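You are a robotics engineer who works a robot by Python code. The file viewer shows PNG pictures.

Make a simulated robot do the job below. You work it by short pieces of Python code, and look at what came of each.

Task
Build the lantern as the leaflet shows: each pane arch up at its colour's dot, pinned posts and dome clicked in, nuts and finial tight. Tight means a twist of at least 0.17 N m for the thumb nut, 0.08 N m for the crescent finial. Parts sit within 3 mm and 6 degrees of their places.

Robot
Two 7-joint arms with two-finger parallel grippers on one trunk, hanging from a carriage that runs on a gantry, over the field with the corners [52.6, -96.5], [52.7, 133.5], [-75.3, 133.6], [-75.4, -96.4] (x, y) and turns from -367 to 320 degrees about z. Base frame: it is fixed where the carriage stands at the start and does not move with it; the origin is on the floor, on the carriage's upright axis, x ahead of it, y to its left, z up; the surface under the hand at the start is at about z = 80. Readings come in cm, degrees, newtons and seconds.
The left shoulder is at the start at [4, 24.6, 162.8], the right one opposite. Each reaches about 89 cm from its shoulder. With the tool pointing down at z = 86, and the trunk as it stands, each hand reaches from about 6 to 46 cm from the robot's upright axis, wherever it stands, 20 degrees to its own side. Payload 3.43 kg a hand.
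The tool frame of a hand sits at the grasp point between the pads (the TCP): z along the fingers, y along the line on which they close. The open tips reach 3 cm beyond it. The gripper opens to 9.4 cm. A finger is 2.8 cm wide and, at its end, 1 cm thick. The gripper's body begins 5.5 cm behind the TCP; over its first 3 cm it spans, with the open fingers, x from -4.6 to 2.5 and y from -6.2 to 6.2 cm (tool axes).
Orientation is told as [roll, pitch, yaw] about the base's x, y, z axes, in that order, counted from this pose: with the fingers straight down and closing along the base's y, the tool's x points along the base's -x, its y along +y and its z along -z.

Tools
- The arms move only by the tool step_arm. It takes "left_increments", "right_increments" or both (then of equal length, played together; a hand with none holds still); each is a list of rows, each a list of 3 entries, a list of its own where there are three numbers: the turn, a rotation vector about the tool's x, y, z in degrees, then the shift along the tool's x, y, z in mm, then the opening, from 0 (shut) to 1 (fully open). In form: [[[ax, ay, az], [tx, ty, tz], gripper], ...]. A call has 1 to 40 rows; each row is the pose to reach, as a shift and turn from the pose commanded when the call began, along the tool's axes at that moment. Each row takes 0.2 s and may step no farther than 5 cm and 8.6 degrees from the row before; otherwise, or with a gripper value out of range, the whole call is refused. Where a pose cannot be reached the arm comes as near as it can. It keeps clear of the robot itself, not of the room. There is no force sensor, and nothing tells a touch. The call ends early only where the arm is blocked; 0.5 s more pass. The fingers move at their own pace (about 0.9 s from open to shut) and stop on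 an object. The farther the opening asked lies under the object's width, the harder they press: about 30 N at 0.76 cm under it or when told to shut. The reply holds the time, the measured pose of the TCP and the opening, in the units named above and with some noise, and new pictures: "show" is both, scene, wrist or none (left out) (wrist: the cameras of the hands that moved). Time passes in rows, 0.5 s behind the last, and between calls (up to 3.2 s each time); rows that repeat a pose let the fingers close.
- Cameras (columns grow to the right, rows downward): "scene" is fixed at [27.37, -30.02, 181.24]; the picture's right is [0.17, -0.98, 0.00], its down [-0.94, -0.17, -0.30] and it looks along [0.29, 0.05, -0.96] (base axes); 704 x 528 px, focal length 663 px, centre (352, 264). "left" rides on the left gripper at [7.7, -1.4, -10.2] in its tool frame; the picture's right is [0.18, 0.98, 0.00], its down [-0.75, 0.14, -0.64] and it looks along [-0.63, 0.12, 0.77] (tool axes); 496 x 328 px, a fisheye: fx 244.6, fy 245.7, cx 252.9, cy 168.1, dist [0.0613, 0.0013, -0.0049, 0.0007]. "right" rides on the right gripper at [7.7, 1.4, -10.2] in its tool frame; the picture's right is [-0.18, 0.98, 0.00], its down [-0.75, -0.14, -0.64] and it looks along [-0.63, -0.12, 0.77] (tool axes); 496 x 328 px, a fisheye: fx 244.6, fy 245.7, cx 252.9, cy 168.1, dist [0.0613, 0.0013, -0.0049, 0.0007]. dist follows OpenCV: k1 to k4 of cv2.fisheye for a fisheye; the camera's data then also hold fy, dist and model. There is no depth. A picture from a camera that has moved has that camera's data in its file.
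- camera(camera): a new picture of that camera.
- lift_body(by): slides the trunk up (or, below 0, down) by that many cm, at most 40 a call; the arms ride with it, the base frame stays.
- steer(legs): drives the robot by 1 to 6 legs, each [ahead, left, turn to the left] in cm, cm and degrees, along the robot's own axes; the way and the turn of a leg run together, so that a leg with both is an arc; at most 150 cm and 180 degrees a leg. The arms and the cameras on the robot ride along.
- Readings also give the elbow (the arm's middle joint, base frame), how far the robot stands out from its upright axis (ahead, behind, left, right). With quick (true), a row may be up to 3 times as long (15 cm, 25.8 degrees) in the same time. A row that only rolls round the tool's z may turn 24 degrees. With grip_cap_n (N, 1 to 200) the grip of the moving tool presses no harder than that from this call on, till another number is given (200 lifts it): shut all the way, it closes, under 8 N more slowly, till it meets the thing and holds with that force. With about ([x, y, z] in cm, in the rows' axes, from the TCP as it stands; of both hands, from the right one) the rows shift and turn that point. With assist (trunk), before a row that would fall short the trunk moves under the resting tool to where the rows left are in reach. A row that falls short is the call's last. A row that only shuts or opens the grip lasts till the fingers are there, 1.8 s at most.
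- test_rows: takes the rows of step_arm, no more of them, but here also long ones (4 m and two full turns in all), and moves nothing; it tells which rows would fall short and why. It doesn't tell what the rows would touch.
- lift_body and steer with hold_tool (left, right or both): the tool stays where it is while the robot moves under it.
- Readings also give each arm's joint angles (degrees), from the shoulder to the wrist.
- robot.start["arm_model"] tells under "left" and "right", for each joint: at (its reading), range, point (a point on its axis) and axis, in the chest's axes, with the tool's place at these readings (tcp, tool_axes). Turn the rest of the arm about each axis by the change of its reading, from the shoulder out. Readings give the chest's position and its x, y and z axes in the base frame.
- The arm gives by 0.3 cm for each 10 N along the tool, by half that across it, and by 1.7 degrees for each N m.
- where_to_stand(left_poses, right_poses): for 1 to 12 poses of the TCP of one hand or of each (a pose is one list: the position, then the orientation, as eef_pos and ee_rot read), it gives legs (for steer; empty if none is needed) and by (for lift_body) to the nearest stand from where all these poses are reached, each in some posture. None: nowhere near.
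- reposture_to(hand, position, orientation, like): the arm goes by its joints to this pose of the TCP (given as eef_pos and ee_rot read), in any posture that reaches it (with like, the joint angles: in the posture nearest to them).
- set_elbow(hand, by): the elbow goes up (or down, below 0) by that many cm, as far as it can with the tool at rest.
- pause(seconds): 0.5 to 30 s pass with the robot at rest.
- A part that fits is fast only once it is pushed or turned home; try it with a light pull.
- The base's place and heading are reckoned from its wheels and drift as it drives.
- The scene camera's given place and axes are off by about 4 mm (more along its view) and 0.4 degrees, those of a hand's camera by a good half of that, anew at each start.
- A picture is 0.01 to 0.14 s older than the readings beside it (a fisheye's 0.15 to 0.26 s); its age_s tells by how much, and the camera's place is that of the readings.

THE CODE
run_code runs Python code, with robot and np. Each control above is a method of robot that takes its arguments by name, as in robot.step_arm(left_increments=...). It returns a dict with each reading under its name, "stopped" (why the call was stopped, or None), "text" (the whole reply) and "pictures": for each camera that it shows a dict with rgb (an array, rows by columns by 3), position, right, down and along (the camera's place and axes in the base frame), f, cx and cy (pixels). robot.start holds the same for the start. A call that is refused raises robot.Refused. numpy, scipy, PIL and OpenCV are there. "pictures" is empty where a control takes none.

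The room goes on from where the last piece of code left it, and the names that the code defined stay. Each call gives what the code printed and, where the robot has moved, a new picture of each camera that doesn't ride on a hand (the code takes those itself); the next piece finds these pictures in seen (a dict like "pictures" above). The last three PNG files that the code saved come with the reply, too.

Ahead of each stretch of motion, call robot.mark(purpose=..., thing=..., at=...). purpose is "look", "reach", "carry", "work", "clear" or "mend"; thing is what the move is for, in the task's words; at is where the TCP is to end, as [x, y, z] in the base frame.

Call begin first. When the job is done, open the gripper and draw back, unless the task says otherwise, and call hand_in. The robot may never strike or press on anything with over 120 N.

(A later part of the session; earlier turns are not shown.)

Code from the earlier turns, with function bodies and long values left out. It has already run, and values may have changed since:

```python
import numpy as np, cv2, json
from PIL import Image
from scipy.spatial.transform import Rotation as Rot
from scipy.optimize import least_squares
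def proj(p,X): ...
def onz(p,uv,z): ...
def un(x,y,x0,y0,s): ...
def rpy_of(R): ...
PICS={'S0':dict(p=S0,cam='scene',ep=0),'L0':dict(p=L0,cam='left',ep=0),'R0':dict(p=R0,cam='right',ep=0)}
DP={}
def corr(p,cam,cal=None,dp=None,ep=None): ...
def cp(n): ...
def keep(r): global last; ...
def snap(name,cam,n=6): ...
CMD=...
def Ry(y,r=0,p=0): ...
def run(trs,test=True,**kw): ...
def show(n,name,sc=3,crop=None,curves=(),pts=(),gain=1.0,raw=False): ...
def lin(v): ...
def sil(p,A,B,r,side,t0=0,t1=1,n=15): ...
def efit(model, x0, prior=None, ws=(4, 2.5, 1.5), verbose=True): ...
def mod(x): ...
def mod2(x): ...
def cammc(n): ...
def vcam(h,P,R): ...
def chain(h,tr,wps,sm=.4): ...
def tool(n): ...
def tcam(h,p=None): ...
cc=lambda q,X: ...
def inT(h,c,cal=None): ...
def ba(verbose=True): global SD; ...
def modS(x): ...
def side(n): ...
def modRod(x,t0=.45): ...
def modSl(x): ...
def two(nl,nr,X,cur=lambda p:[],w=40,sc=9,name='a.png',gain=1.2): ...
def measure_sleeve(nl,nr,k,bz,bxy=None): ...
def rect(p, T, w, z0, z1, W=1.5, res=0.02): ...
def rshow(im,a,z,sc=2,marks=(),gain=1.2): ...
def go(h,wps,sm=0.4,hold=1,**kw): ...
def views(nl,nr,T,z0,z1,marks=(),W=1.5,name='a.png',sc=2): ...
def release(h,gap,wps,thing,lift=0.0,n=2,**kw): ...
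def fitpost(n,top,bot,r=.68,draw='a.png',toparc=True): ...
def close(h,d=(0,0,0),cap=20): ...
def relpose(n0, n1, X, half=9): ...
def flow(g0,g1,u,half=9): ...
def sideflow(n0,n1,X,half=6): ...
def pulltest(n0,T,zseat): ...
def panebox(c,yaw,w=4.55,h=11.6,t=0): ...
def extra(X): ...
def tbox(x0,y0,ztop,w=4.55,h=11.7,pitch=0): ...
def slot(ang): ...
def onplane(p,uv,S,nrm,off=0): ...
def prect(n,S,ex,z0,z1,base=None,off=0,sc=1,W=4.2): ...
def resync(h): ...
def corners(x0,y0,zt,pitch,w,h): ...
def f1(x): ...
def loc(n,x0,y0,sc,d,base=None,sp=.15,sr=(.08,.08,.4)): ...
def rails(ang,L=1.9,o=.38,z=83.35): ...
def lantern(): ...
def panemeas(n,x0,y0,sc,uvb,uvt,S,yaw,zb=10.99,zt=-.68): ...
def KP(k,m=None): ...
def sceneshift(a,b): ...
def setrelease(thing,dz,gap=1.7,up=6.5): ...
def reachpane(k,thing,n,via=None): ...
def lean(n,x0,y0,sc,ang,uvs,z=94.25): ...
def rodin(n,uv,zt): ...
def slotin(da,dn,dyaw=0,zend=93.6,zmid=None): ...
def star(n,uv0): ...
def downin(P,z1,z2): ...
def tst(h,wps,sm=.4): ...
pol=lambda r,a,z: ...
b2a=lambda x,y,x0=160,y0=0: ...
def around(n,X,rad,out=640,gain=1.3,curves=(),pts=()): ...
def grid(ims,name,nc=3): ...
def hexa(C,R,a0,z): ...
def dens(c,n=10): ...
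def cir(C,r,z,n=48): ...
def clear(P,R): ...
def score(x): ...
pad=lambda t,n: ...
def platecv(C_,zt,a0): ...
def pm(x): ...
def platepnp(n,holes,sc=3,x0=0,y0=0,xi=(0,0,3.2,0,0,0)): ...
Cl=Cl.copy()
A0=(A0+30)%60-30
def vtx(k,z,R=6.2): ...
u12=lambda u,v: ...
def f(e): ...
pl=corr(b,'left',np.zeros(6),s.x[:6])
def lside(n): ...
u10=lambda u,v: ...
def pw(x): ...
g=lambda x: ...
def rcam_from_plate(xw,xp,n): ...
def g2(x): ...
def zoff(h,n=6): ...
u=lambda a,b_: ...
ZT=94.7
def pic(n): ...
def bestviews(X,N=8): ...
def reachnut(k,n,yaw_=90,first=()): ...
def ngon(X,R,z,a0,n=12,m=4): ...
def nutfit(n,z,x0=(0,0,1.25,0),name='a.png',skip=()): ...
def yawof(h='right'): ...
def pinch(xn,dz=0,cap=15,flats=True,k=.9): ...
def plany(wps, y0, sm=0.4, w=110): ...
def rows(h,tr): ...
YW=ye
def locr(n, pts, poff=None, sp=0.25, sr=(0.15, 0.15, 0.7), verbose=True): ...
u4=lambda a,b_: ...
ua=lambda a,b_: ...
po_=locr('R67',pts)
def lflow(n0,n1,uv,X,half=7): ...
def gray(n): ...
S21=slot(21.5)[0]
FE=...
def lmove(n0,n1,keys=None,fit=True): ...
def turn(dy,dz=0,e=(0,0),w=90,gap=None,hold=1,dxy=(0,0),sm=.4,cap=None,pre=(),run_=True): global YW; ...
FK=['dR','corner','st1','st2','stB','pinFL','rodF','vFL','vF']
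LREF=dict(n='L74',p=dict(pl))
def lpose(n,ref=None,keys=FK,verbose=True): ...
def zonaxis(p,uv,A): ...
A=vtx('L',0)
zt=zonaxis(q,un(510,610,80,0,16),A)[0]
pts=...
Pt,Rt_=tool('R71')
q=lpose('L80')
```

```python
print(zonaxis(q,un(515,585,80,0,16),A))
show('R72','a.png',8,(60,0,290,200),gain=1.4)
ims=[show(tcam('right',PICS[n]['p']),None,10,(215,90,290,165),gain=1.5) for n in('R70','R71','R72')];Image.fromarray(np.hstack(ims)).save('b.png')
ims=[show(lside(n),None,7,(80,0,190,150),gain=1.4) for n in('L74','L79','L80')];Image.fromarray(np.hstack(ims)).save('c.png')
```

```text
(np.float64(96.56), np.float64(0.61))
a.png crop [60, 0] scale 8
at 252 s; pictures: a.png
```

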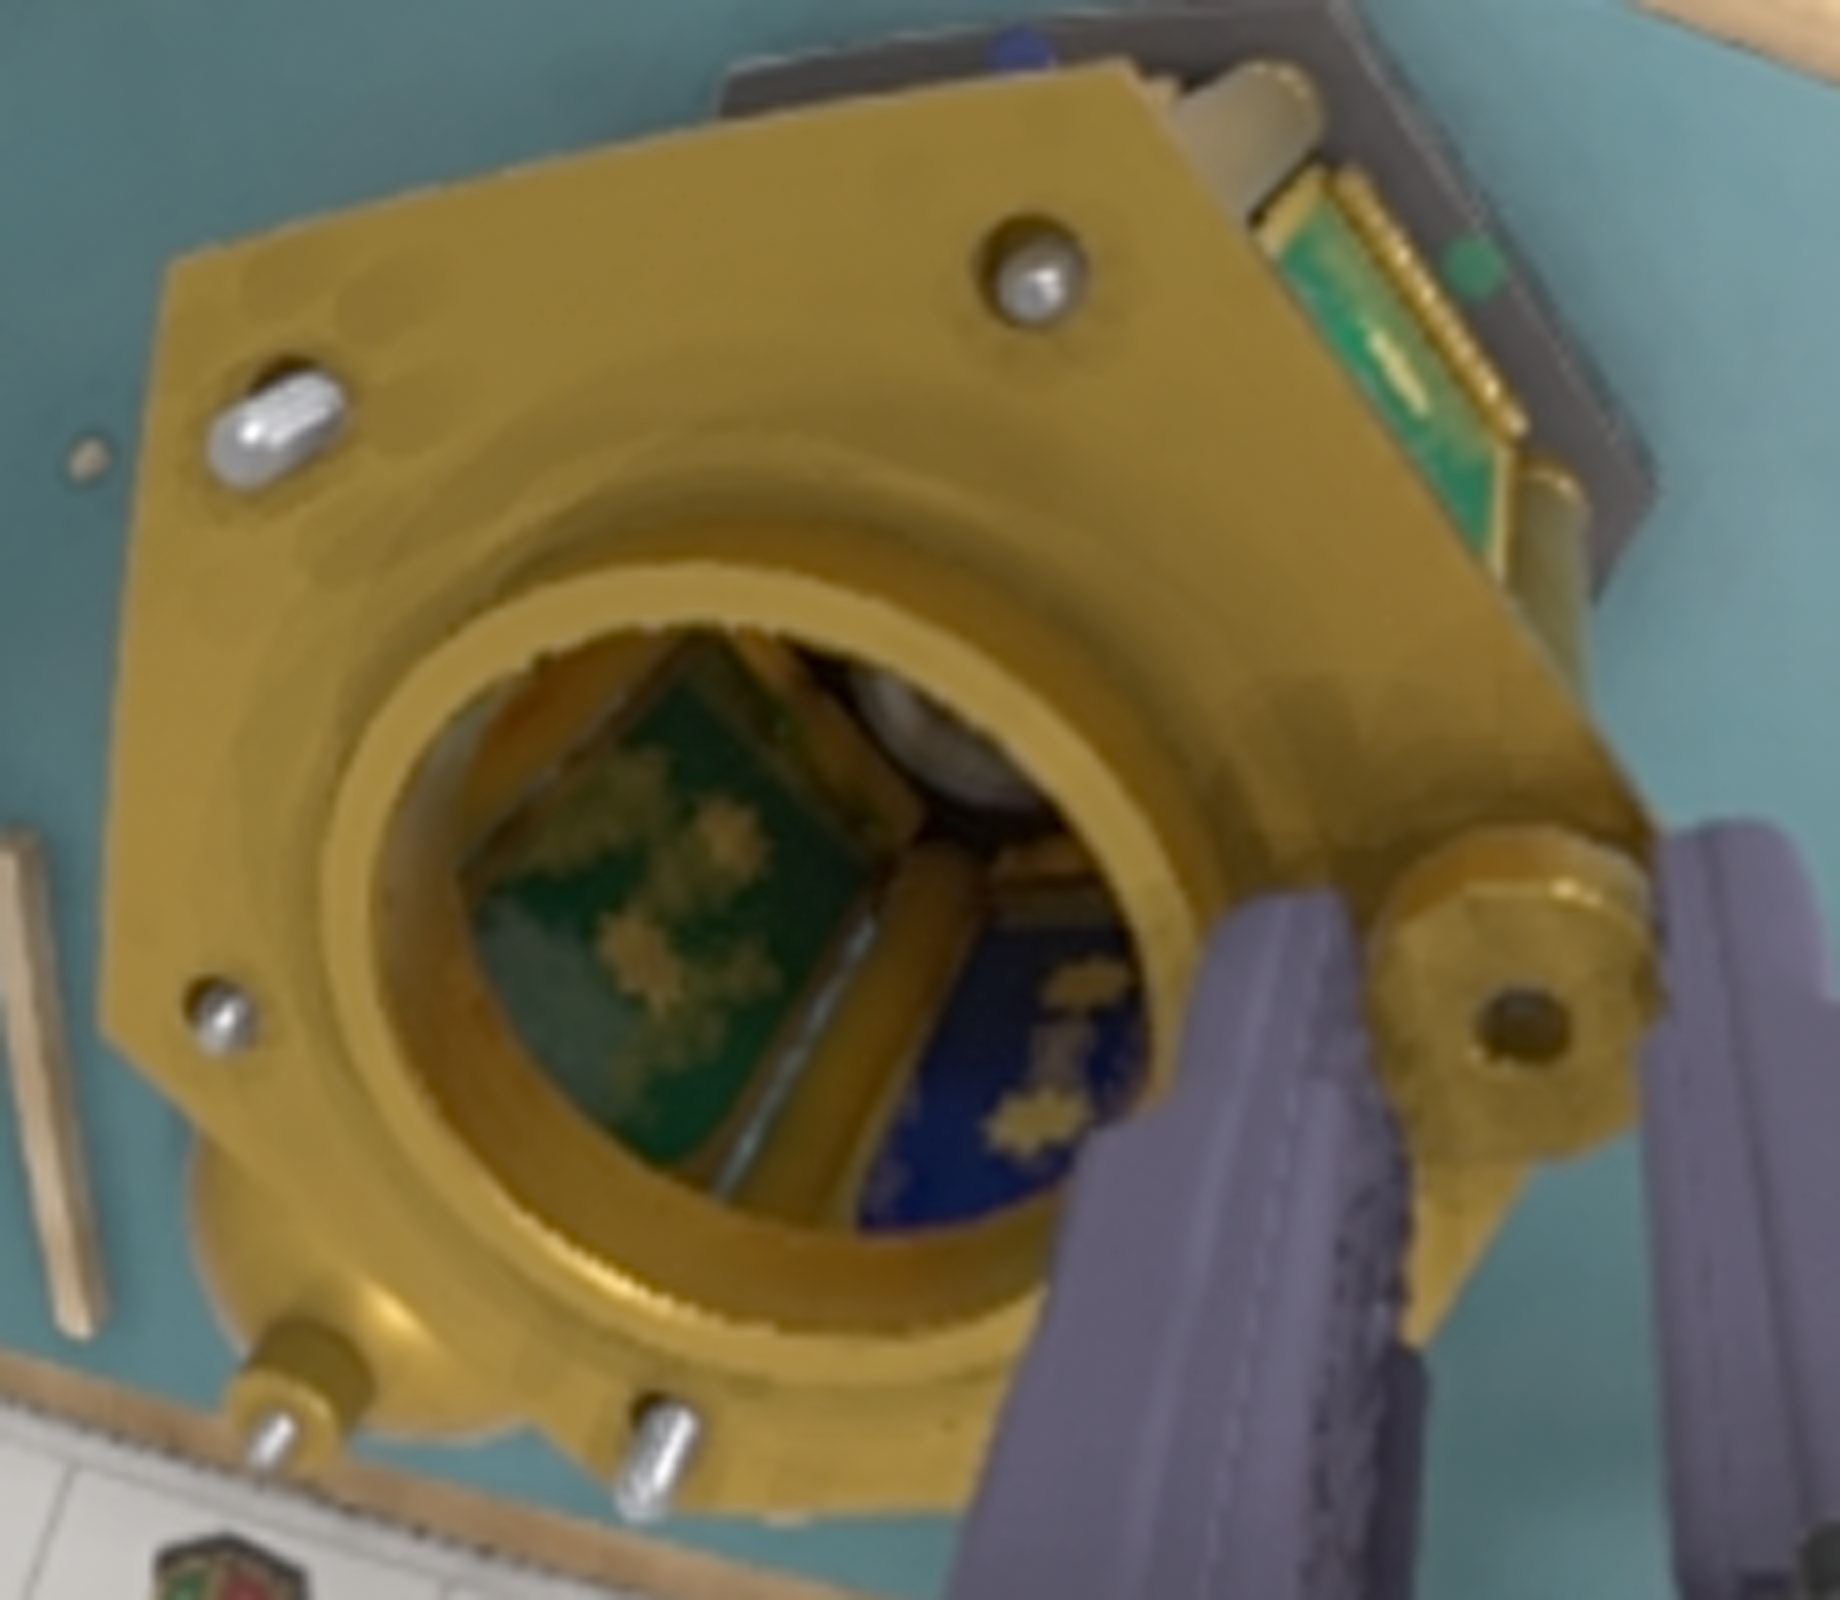

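```python
u8=lambda a,b_:un(a,b_,60,0,8)
pts=[('v','N',u8(1125,62)),('v','R',u8(170,265)),('v','FR',u8(100,1035)),('h','N',u8(1030,268)),('p','N',u8(1030,292)),('r','R',u8(243,455)),('h','R',u8(295,400)),('h','FR',u8(221,1012)),('p','FR',u8(215,1030)),('h','F',u8(665,1420)),('r','F',u8(640,1505)),('d',141.5,u8(1476,266)),('d',201.5,u8(1022,56))]
po_=locr('R72',pts,sr=(.3,.3,1.5));Pt,Rt_=tool('R72');print('tool',Pt-A,rpy_of(Rt_),'rod in tool',(vtx('L',96.6)-Pt)@Rt_);print('nut z by right cam',zonaxis(cp('R72'),u8(1524,1026),A))
ims=[show(tcam('right',PICS[n]['p']),None,8,(215,90,290,165),gain=1.5) for n in('R70','R71','R72')];Image.fromarray(np.hstack(ims)).save('b.png')
ims=[show(lside(n),None,6,(85,0,185,150),gain=1.4) for n in('L74','L79','L80')];Image.fromarray(np.hstack(ims)).save('c.png')
```

```text
R72 dp [ 0.16   0.095 -0.046 -0.004  0.053  0.233 -0.03  -0.155  0.239] res [[-1.0, 0.1], [-0.1, -0.7], [0.2, -1.0], [0.2, 0.2], [1.3, -0.0], [-1.3, -0.2], [0.1, 0.4], [0.2, -0.1], [-0.2, 1.1], [0.1, -0.0], [0.0, -0.0], [-0.0, -0.1], [-0.1, 0.2]]
tool [ 0.337  0.255 98.871] [-0.205 -0.454 29.711] rod in tool [ 0.437 -0.047  2.268]
nut z by right cam (np.float64(96.475), np.float64(0.1))
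at 252 s; pictures: b.png, c.png
```

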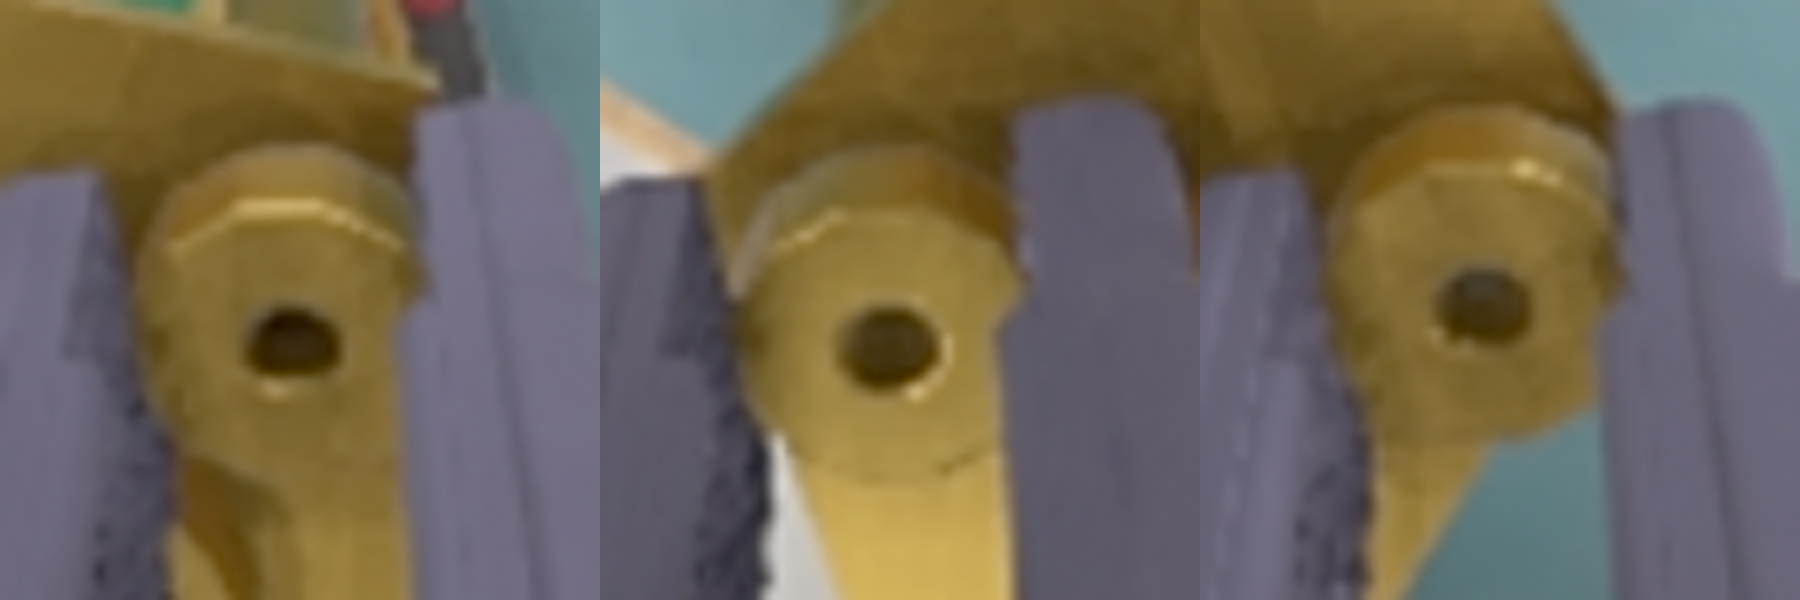

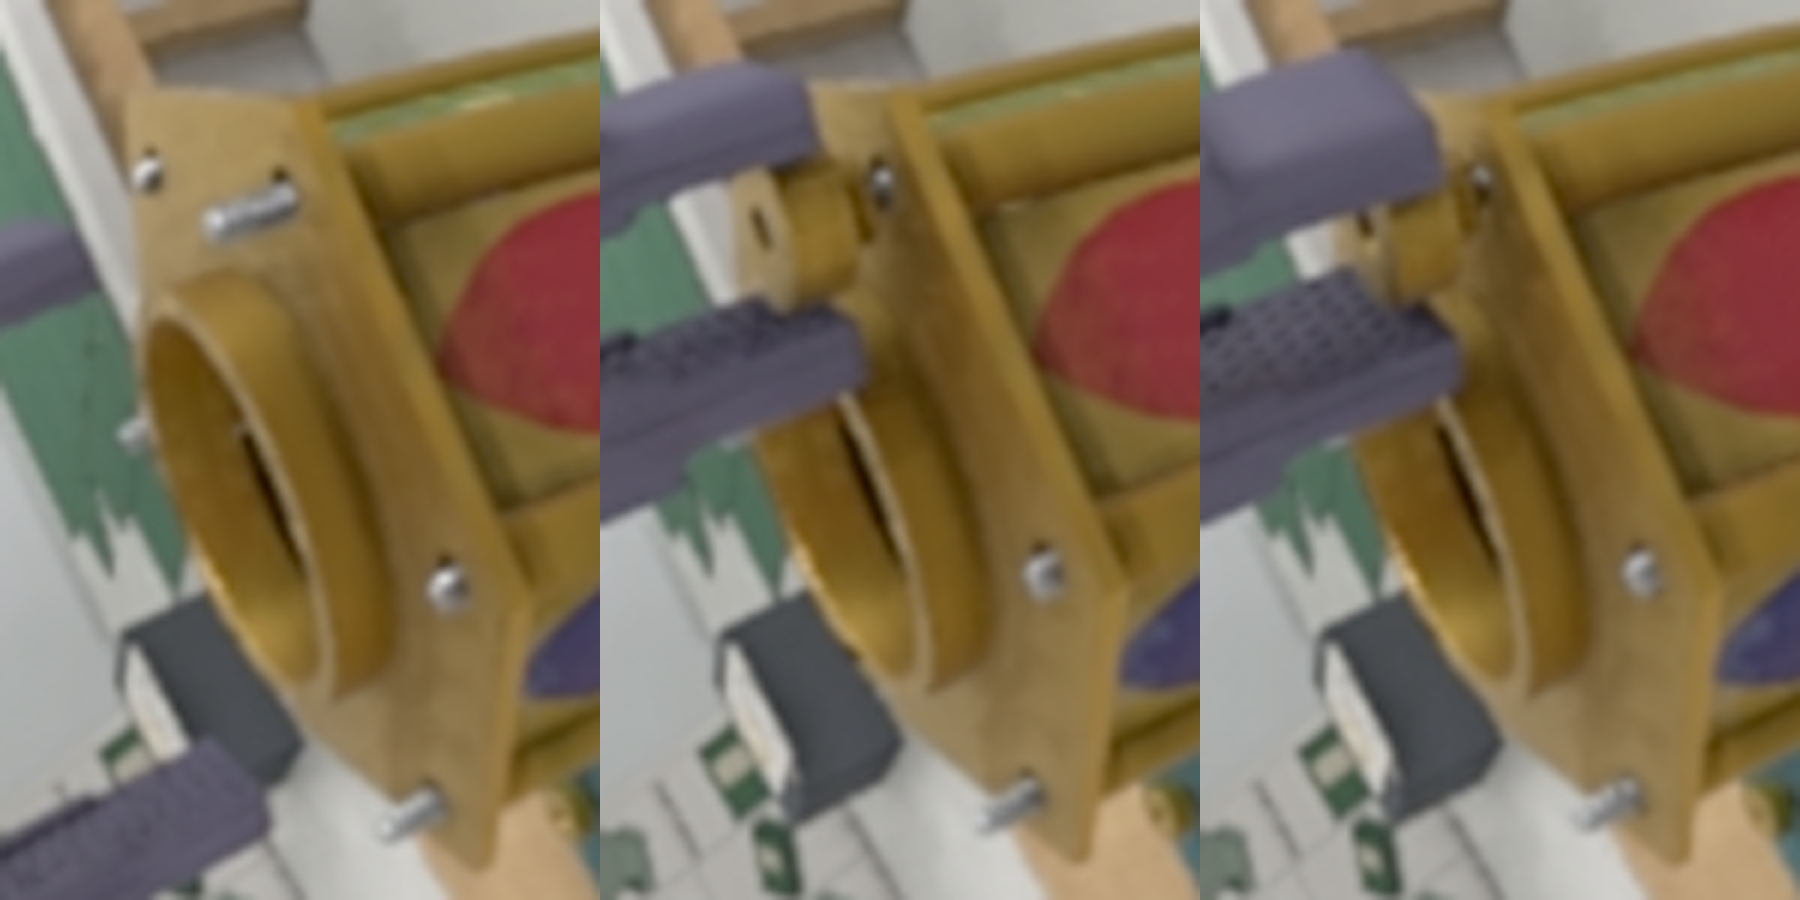

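```python
def unwind(yto,up=.3,dxy=(0,0),dz=0,gap=3.8,hold=2,w=115):
    global YW
    P,R,g=CMD['right'];P1=P+[0,0,up];pre=[(P+[0,0,up*.8],R,g),(P1,R,gap),(P1+[dxy[0]*.5,dxy[1]*.5,0],R,gap),(P1+[dxy[0],dxy[1],0],R,gap)]
    old=CMD['right'];CMD['right']=list(pre[-1]);tr=turn(yto-YW,dz=dz,w=w,hold=hold,pre=pre,run_=False);CMD['right']=old
    r=run({'right':tr},quick=True);YW=yto;return r
def ispurple(p):
    a=cv2.GaussianBlur(p['rgb'],(3,3),0).astype(int);m=((a[...,2]>a[...,1]-2)&(a[...,2]>a[...,0]-2)&(a[...,0]>a[...,1]-8)).astype(np.uint8)
    cv2.fillPoly(m,[(np.array([(320,655),(1180,552),(1260,700),(1350,984),(200,984),(258,795)])/3).astype(np.int32)],1);return cv2.dilate(m,np.ones((7,7),np.uint8))
def platefit(n,e0=None,name=None,verbose=True):
    # camera correction so that the plate (taken as centred on the lantern) matches its edges
    P=PICS[n];b=corr(P['p'],'right');m=ispurple(b);e0=np.array([.05,-.05,0,0,0,.7]) if e0 is None else np.array(e0)
    q0=corr(b,'right',np.zeros(6),e0);cs=[]
    V=hexa(Cl,7.8,A0,ZT)
    for i in range(6):
        mid=(V[i]+V[i+1])/2;nn=(mid-Cl)[:2]/6.755;vis=(q0['position']-mid)[:2]@nn>0
        cs.append(V[i]+np.linspace(.08,.92,24)[:,None]*(V[i+1]-V[i])-[0,0,.38*vis])
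    cs+=[cir(Cl,3.4,ZT+1.18,90),cir(Cl,3.9,ZT+1.18,90)];seg=[]
    nutuv=[proj(q0,vtx(k,96.2))[0] for k in NUTSON]
    for c in cs:
        uv=proj(q0,c);ok=(uv[:,0]>6)&(uv[:,0]<490)&(uv[:,1]>6)&(uv[:,1]<320);ui=np.clip(uv,0,[495,327]).astype(int);ok&=m[ui[:,1],ui[:,0]]==0
        for u_ in nutuv: ok&=np.linalg.norm(uv-u_,axis=1)>27
        idx=np.where(ok)[0]
        for s_ in np.split(idx,np.where(np.diff(idx)>1)[0]+1):
            if len(s_)>=4: seg.append(c[s_])
    e=efit(lambda e:[(corr(b,'right',np.zeros(6),e),c) for c in seg],e0,prior=np.array([.5,.5,.5,.25,.25,3]),ws=(6,4,2.5,1.5,1.5),verbose=verbose);DP[n]=e
    if name: show(n,name,4,(0,0,496,230),seg,gain=1.3)
    return e
def nuthole(n,guess=(251,132),r=13):
    im=cv2.resize(PICS[n]['p']['rgb'][guess[1]-r:guess[1]+r+1,guess[0]-r:guess[0]+r+1].astype(np.float32),None,fx=4,fy=4,interpolation=cv2.INTER_CUBIC);v=(im[...,0]+im[...,1])/2-im[...,2]
    v=cv2.GaussianBlur(v,(0,0),1.5);yy,xx=np.mgrid[:v.shape[0],:v.shape[1]];best=None
    k=np.zeros((73,73),np.float32);y2,x2=np.mgrid[-36:37,-36:37];rr=np.hypot(x2/1.0,y2/.87);k[rr<21]=-1/(rr<21).sum();k[(rr>26)&(rr<35)]=1/((rr>26)&(rr<35)).sum()
    c=cv2.filter2D(v,-1,k,borderType=cv2.BORDER_REPLICATE);c[:20]=c[-20:]=-99;c[:,:20]=c[:,-20:]=-99;j,i=np.unravel_index(c.argmax(),c.shape)
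    return np.array([(i+.5)/4-.5+guess[0]-r,(j+.5)/4-.5+guess[1]-r])
def nutstate(n,k,zn,e0=None,name='a.png'):
    platefit(n,e0,name);Pt,Rt_=tool(n);uv=nuthole(n);X=onz(cp(n),uv,zn);et=(X-Pt)@Rt_
    print('hole px',uv.round(1),'tool z %.2f tips %.2f'%(Pt[2],Pt[2]-3),'nut in tool',et.round(2),'nut-plate hole',(X-vtx(k,0))[:2].round(2),'move tool by',(Rt_@[et[0],et[1]+.045,0])[:2].round(2),'lantern yaw %.1f'%(-DP[n][5]))
    return (Rt_@[et[0],et[1]+.045,0])[:2],Pt[2]
NUTSON=['L']
for n,zn in(('R70',96.72),('R71',96.65),('R72',96.52)): nutstate(n,'L',zn,name=None)
unwind(300,up=.3,dxy=(-.25,-.18))
snap('L81','left',12);snap('R73','right',12);q=lpose('L81');d_,zt_=nutstate('R73','L',96.52)
show(q,'c.png',16,(80,0,145,65),gain=1.4)
```

```text
fit [ 0.059 -0.158  0.024  0.191  0.051  0.592] n 155 med px 0.13
hole px [250.9 131.9] tool z 98.97 tips 95.97 nut in tool [ 0.24 -0.03  2.25] nut-plate hole [-0.06 -0.03] move tool by [-0.22  0.08] lantern yaw -0.6
fit [-0.134 -0.216 -0.076  0.102 -0.057  1.928] n 213 med px 0.17
hole px [250.6 132.9] tool z 98.93 tips 95.93 nut in tool [ 0.15 -0.06  2.28] nut-plate hole [ 0.17 -0.05] move tool by [0.09 0.12] lantern yaw -1.9
fit [ 0.231  0.325 -0.022  0.081  0.178 -0.227] n 248 med px 0.22
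hole px [249.9 127.1] tool z 98.88 tips 95.88 nut in tool [ 0.51 -0.04  2.36] nut-plate hole [-0.    0.16] move tool by [-0.45 -0.24] lantern yaw 0.2
rows 20 t 256.9 stopped None
right cmd [ 46.853 -13.334  99.4  ] [  0.   0. -60.] | meas-cmd [ 0.197 -0.056 -0.21 ] [ 0.013 -0.223 -0.2  ] gap 3.74 q [69.6, -8.1, -123.5, 89.1, -59.3, -20.0, -111.9] chestz 153.39
L81 cam rel lantern [ 0.15 -0.2  -0.15  0.35 -0.06 -1.54] max res 1.98
fit [ 0.351  0.128  0.174  0.07   0.507 -0.529] n 73 med px 0.23
a.png crop [0, 0] scale 4
hole px [251.9 127.9] tool z 99.26 tips 96.26 nut in tool [0.21 0.02 2.74] nut-plate hole [-0.15  0.23] move tool by [-0.04  0.22] lantern yaw 0.5
c.png crop [80, 0] scale 16
at 257 s; pictures: scene, a.png, c.png
```

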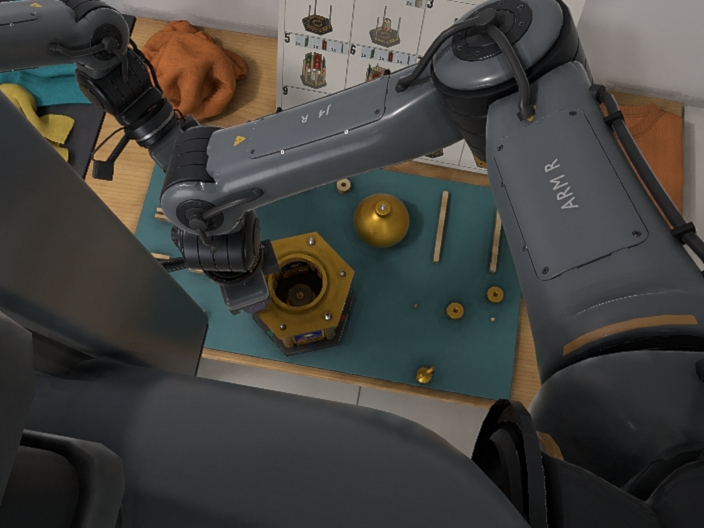

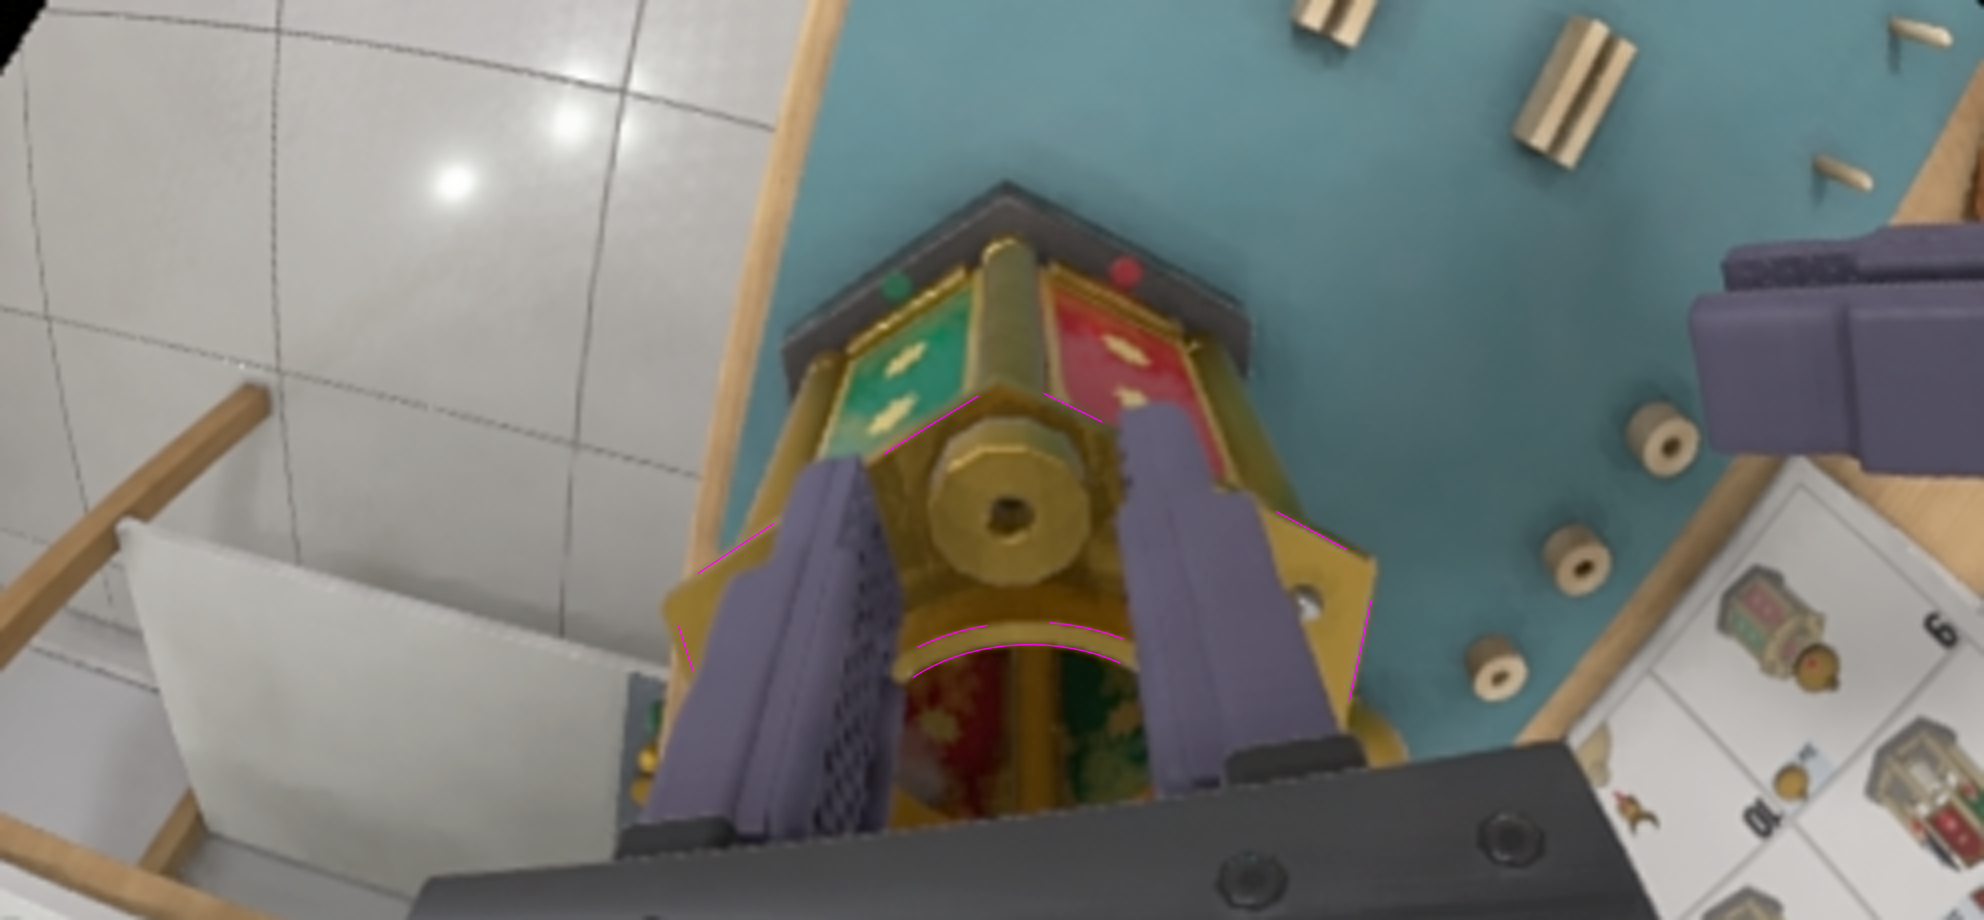

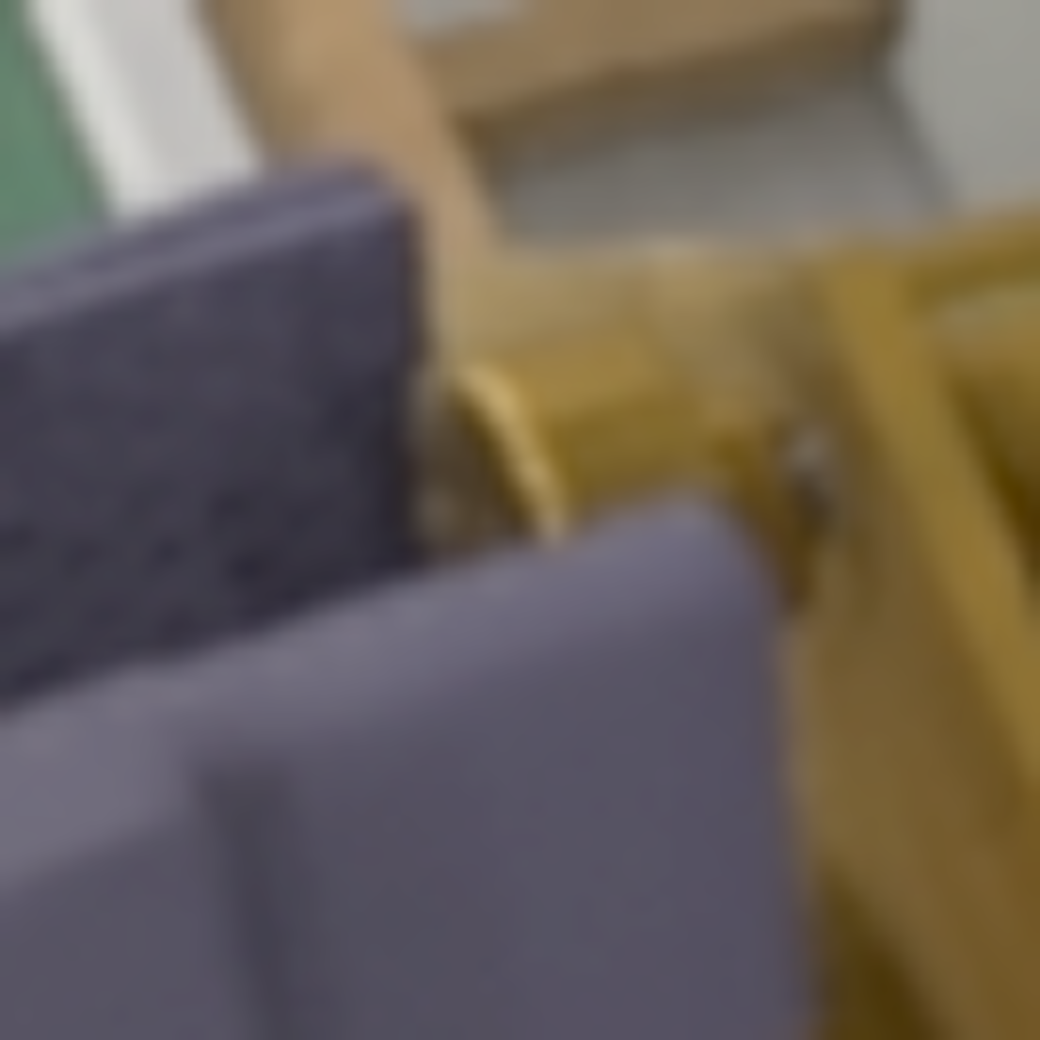

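```python
for a,b_ in[('L74','L79'),('L74','L80'),('L74','L81')]: lmove(a,b_)
ims=[show(lside(n),None,5,(90,0,290,150),gain=1.4) for n in('L74','L81')];Image.fromarray(np.vstack(ims)).save('c.png')
snap('S81','scene',12)
print([n for n in PICS if n[0]=='S'])
ims=[show(n,None,6,(230,220,370,365),gain=1.4) for n in('S49','S81')];Image.fromarray(np.hstack(ims)).save('b.png')
```

```text
L74 L79 {'dR': [-0.61, -1.62], 'dB': [1.28, -1.61], 'corner': [-0.32, -1.9], 'st1': [-0.74, -1.79], 'st2': [-0.69, -1.95], 'stB': [-0.37, -1.82], 'pinFL': [-0.81, -2.23], 'rodF': [-1.15, -1.4], 'vFL': [-0.49, -1.86], 'vF': [-0.45, -1.11]} bg [[-0.91, -1.18], [-1.05, -1.31], [1.02, -1.76]]
L74 L80 {'dR': [-0.78, -2.12], 'dB': [1.14, -2.73], 'corner': [-0.3, -2.38], 'st1': [-0.86, -2.35], 'st2': [-0.91, -2.63], 'stB': [-0.47, -2.41], 'pinFL': [-0.79, -2.7], 'rodF': [-1.38, -1.47], 'vFL': [-1.01, -2.0], 'vF': [-0.56, -0.84]} bg [[-1.09, -1.46], [-1.26, -1.7], [0.61, -0.15]]
L74 L81 {'dR': [-1.19, -3.08], 'dB': [2.03, -3.75], 'corner': [-0.17, -3.11], 'st1': [-1.25, -3.31], 'st2': [-1.45, -3.63], 'stB': [-0.24, -3.12], 'pinFL': [-1.54, -3.8], 'rodF': [-1.37, -1.15], 'vFL': [-1.47, -2.23], 'vF': [-0.41, -0.51]} bg [[-0.11, 0.58], [0.02, 0.44], [-0.01, -0.4]]
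['S0', 'S2', 'S8', 'S31', 'S34', 'S49', 'S69', 'S81']
at 257 s; pictures: c.png, b.png
```

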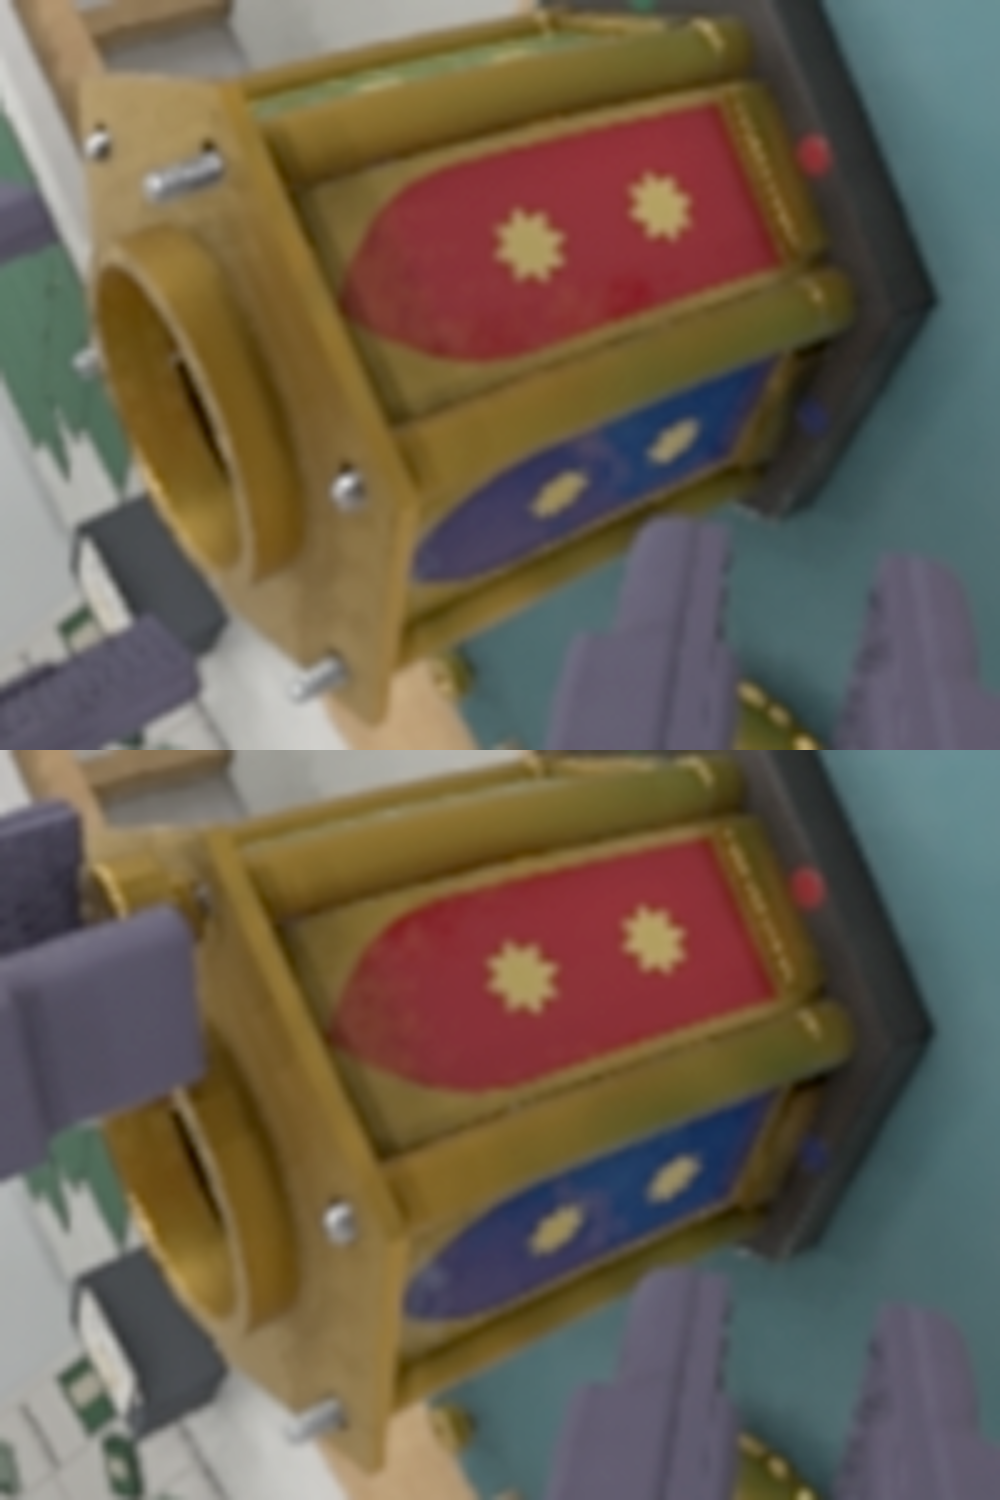

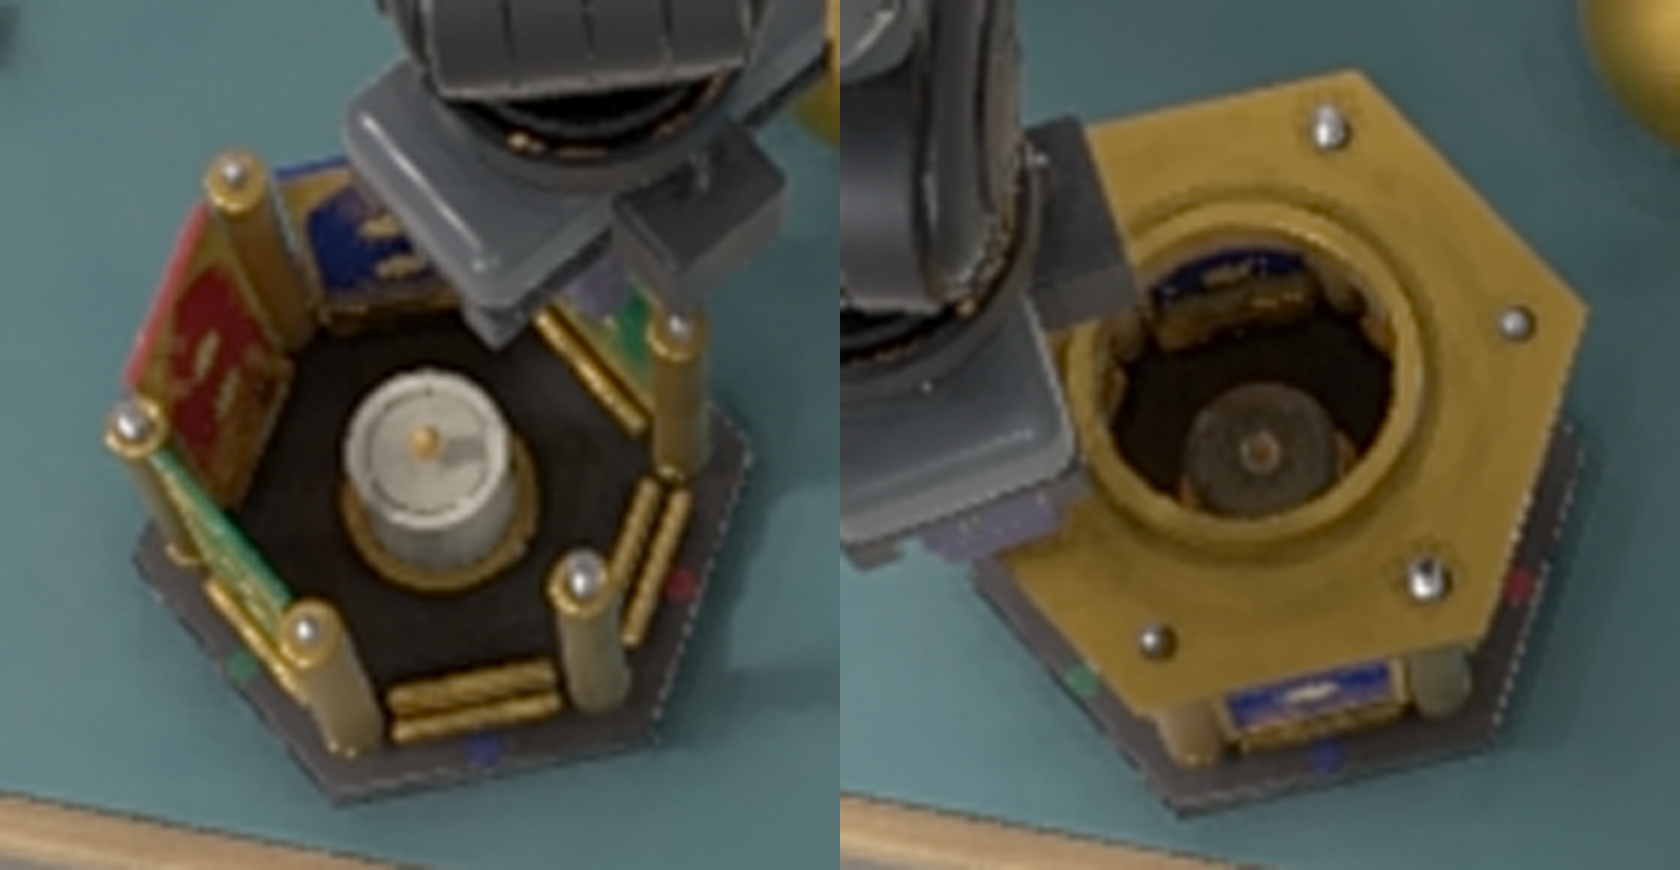

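```python
FE['stB2']=np.r_[S21[:2],86.2];FE['bossL']=onz(pl,un(712,33,90,0,5),83.5);FE['bossFL']=onz(pl,un(812,290,90,0,5),83.5)
FK=['dR','corner','st1','st2','stB','stB2','pinFL','rodF','bossL','bossFL']
def lpose(n,ref=None,keys=None,verbose=True):
    keys=keys or FK;ref=ref or LREF;p0=ref['p'];g0,g1=gray(ref['n']),gray(n);X=np.array([FE[k] for k in keys]);U0=proj(p0,X);U=np.array([u_+flow(g0,g1,u_,6) for u_ in U0])
    c=np.array([Cl[0],Cl[1],82.])
    def cam(e):
        Z=Rot.from_rotvec(np.radians(e[3:])).as_matrix();q=dict(p0);q.update(position=Z@(p0['position']-c)+c+e[:3],right=Z@p0['right'],down=Z@p0['down'],along=Z@p0['along'],rgb=PICS[n]['p']['rgb']);return q
    s=least_squares(lambda e:np.r_[(proj(cam(e),X)-U).ravel()/.2,e[:3]/[.5,.5,.08],e[3:]/[.15,.15,5]],np.zeros(6),loss='soft_l1')
    if verbose: print(n,'lantern moved',(-s.x).round(2),'res',(abs(s.fun[:-6]).reshape(-1,2).max(1)*.2).round(1))
    return cam(s.x)
for n in('L78','L79','L80','L81'): q=lpose(n)
print(zonaxis(lpose('L79',verbose=False),un(510,610,80,0,16),A),zonaxis(lpose('L80',verbose=False),un(515,585,80,0,16),A))
Pt,Rt_=tool('R73');Nw=onz(cp('R73'),nuthole('R73'),96.52);sh=A-Nw;sh[2]=0;hg=last['right_finger_gap']/2+.05
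fing=lambda Pt,Rt_,y:dens(np.array([[-1.4,y,1],[-1.4,y,3],[1.4,y,3],[1.4,y,1]])@Rt_.T+Pt)
zt=96.52
show(q,'c.png',16,(80,0,145,65),[cir(A,1.25,zt),(cir(A,1.25,zt-.95),1),(cir(A,.7,zt-1.45),3),(fing(Pt+sh,Rt_,-hg),2),(fing(Pt+sh,Rt_,hg+.8),2)],gain=1.4)
xn=nutfit('R73',2.72,(.2,0,1.25,15))
```

```text
L78 lantern moved [-0.06  0.03  0.01  0.05  0.01  0.27] res [0.1 0.2 0.1 0.1 0.1 0.2 0.2 0.1 0.1 0.6]
L79 lantern moved [-0.16  0.05  0.01 -0.01  0.02  0.42] res [0.3 0.1 0.1 0.1 0.1 0.2 0.  0.6 0.4 0.3]
L80 lantern moved [-0.2   0.07  0.02 -0.08  0.08  0.62] res [0.3 0.2 0.  0.1 0.3 0.3 0.2 0.8 0.3 0.5]
L81 lantern moved [-0.16  0.15  0.08 -0.05  0.05  1.83] res [0.5 0.9 0.1 0.1 0.6 0.4 0.1 0.8 0.5 0.3]
(np.float64(96.65), np.float64(0.11)) (np.float64(96.575), np.float64(0.71))
c.png crop [80, 0] scale 16
nut in tool [ 0.106  0.016  1.264 -7.064] res 0.28
a.png crop [180, 60] scale 10
at 257 s; pictures: c.png, a.png
```

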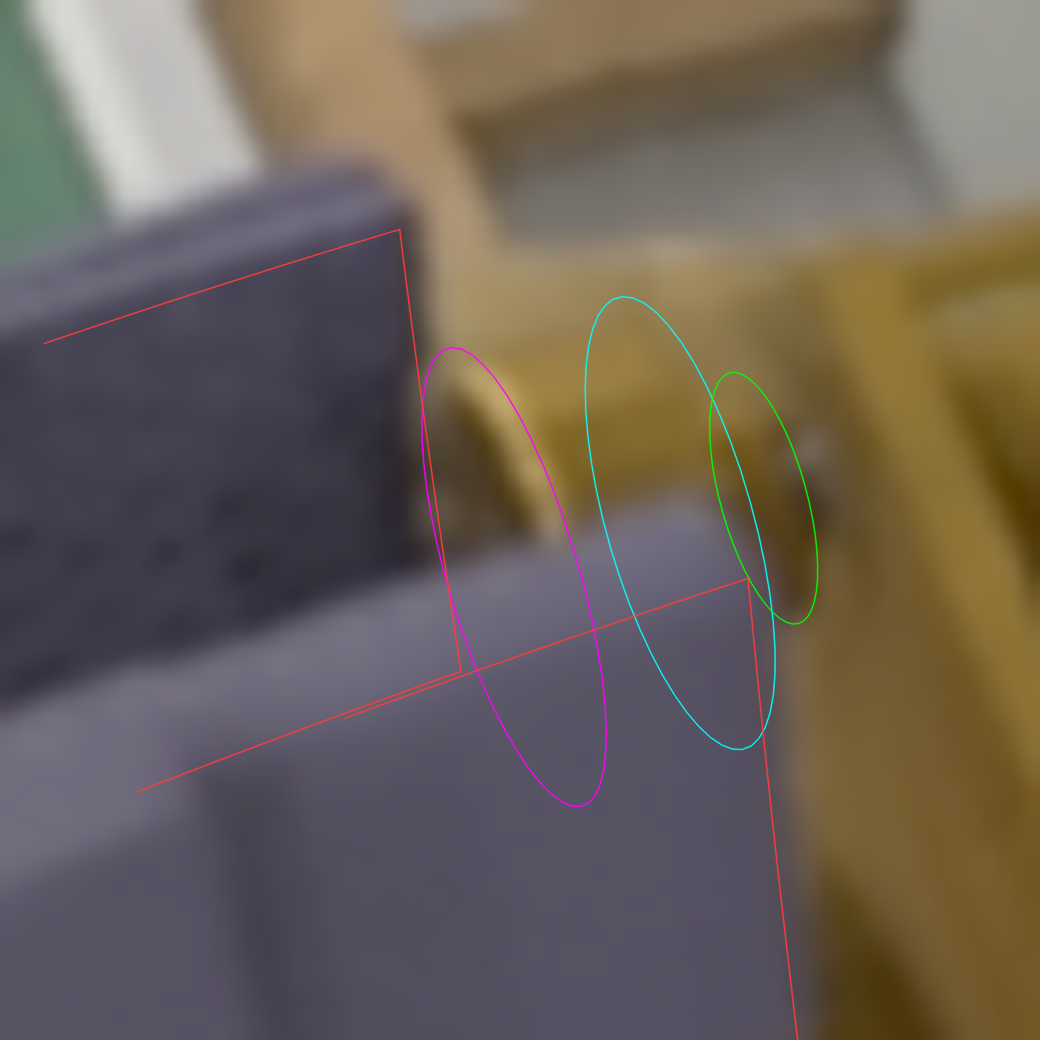

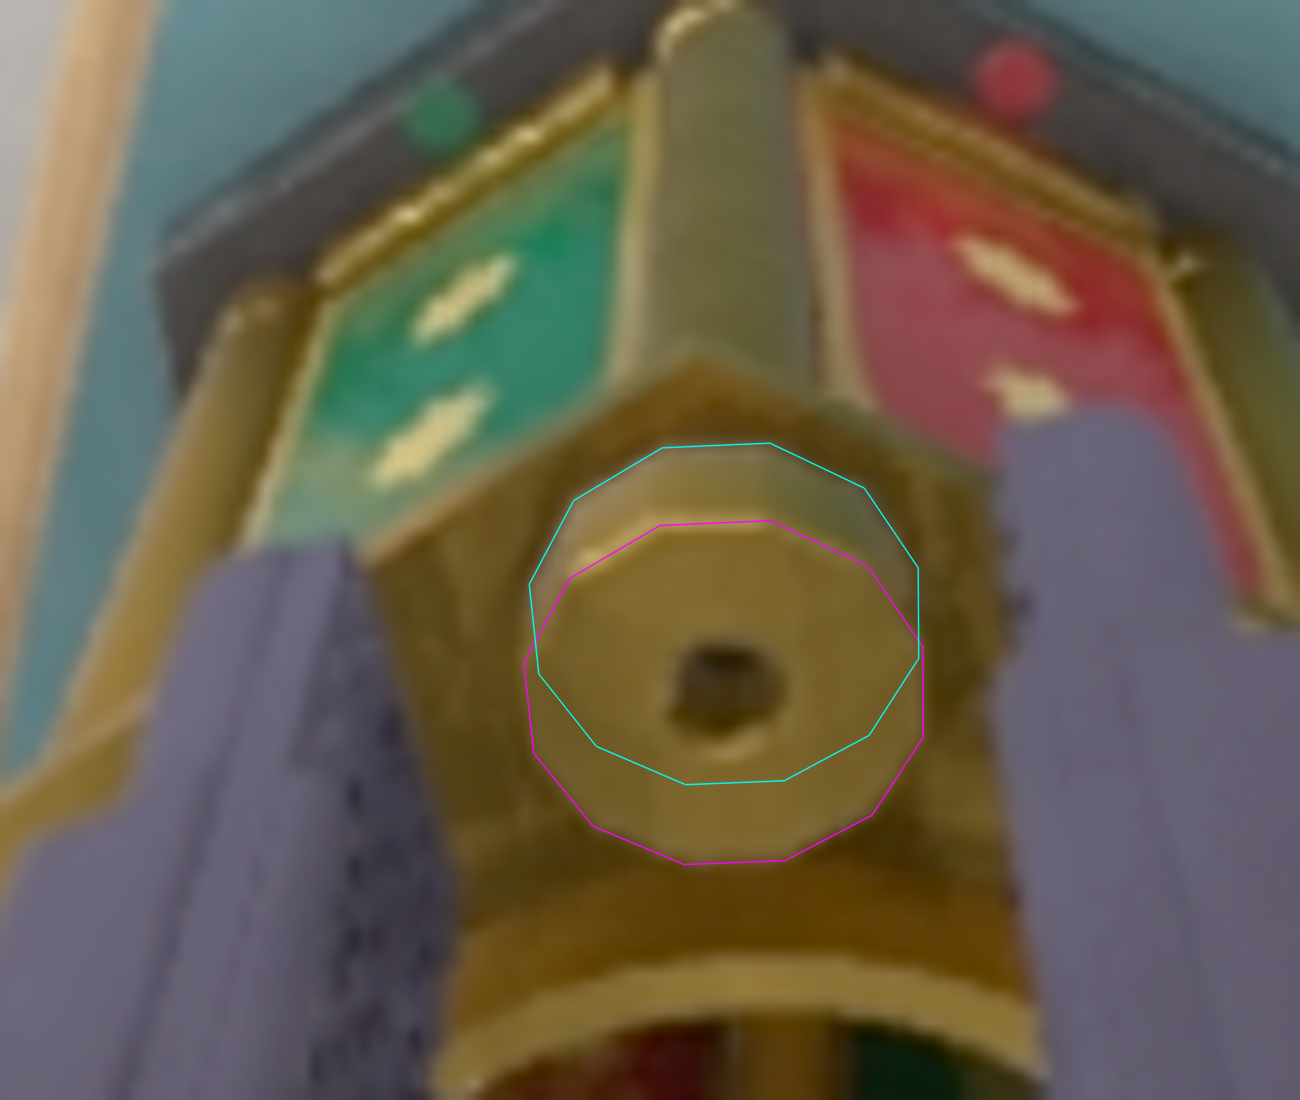

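```python
def regrip(dxy,z,cap=10):
    P,R,g=CMD['right'];P2=np.array([P[0]+dxy[0],P[1]+dxy[1],z]);return run({'right':[(P2,R,g),(P2,R,0.0)]},test=False,grip_cap_n=cap)
robot.mark(purpose='work',thing='thumb nut',at=CMD['right'][0].tolist())
regrip((-.01,.17),99.3,10)
snap('R74','right',6);nutstate('R74','L',96.57,e0=DP['R73']*[1,1,1,0,0,1],name=None)
turn(-285,w=95,dxy=(-.08,-.1),hold=2)
snap('L82','left',12);snap('R75','right',12);q=lpose('L82');nutstate('R75','L',96.46,e0=[.3,.1,0,0,0,-.8])
show(q,'c.png',16,(80,0,145,65),[cir(A,1.25,96.46)],gain=1.4)
```

```text
rows 2 t 258.6 stopped None
right cmd [ 46.843 -13.164  99.3  ] [  0.   0. -60.] | meas-cmd [ 0.257 -0.016 -0.23 ] [-0.037 -0.137 -0.2  ] gap 2.28 q [69.5, -8.4, -123.5, 88.8, -59.3, -19.9, -111.8] chestz 153.39
fit [ 0.627  0.052 -0.015 -0.004  0.348 -0.708] n 66 med px 0.30
hole px [250.4 129.4] tool z 99.04 tips 96.04 nut in tool [ 0.29 -0.05  2.47] nut-plate hole [-0.09  0.37] move tool by [-0.15  0.24] lantern yaw 0.7
rows 19 t 262.5 stopped None
right cmd [ 46.763 -13.264  99.3  ] [ 0.  0. 15.] | meas-cmd [ 0.327 -0.096 -0.3  ] [-0.143 -0.244 -0.7  ] gap 2.28 q [50.5, 0.4, -99.7, 84.9, -76.1, -38.6, 158.9] chestz 153.42
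L82 lantern moved [-0.24  0.15  0.07 -0.08  0.05  1.69] res [0.5 0.8 0.1 0.  0.7 0.4 0.1 0.9 2.5 0.2]
fit [ 0.514  0.449 -0.087 -0.013  0.322 -0.998] n 207 med px 0.18
a.png crop [0, 0] scale 4
hole px [250.6 129.4] tool z 98.99 tips 95.99 nut in tool [ 0.25 -0.05  2.53] nut-plate hole [-0.05  0.16] move tool by [-0.24 -0.06] lantern yaw 1.0
c.png crop [80, 0] scale 16
at 263 s; pictures: scene, a.png, c.png
```

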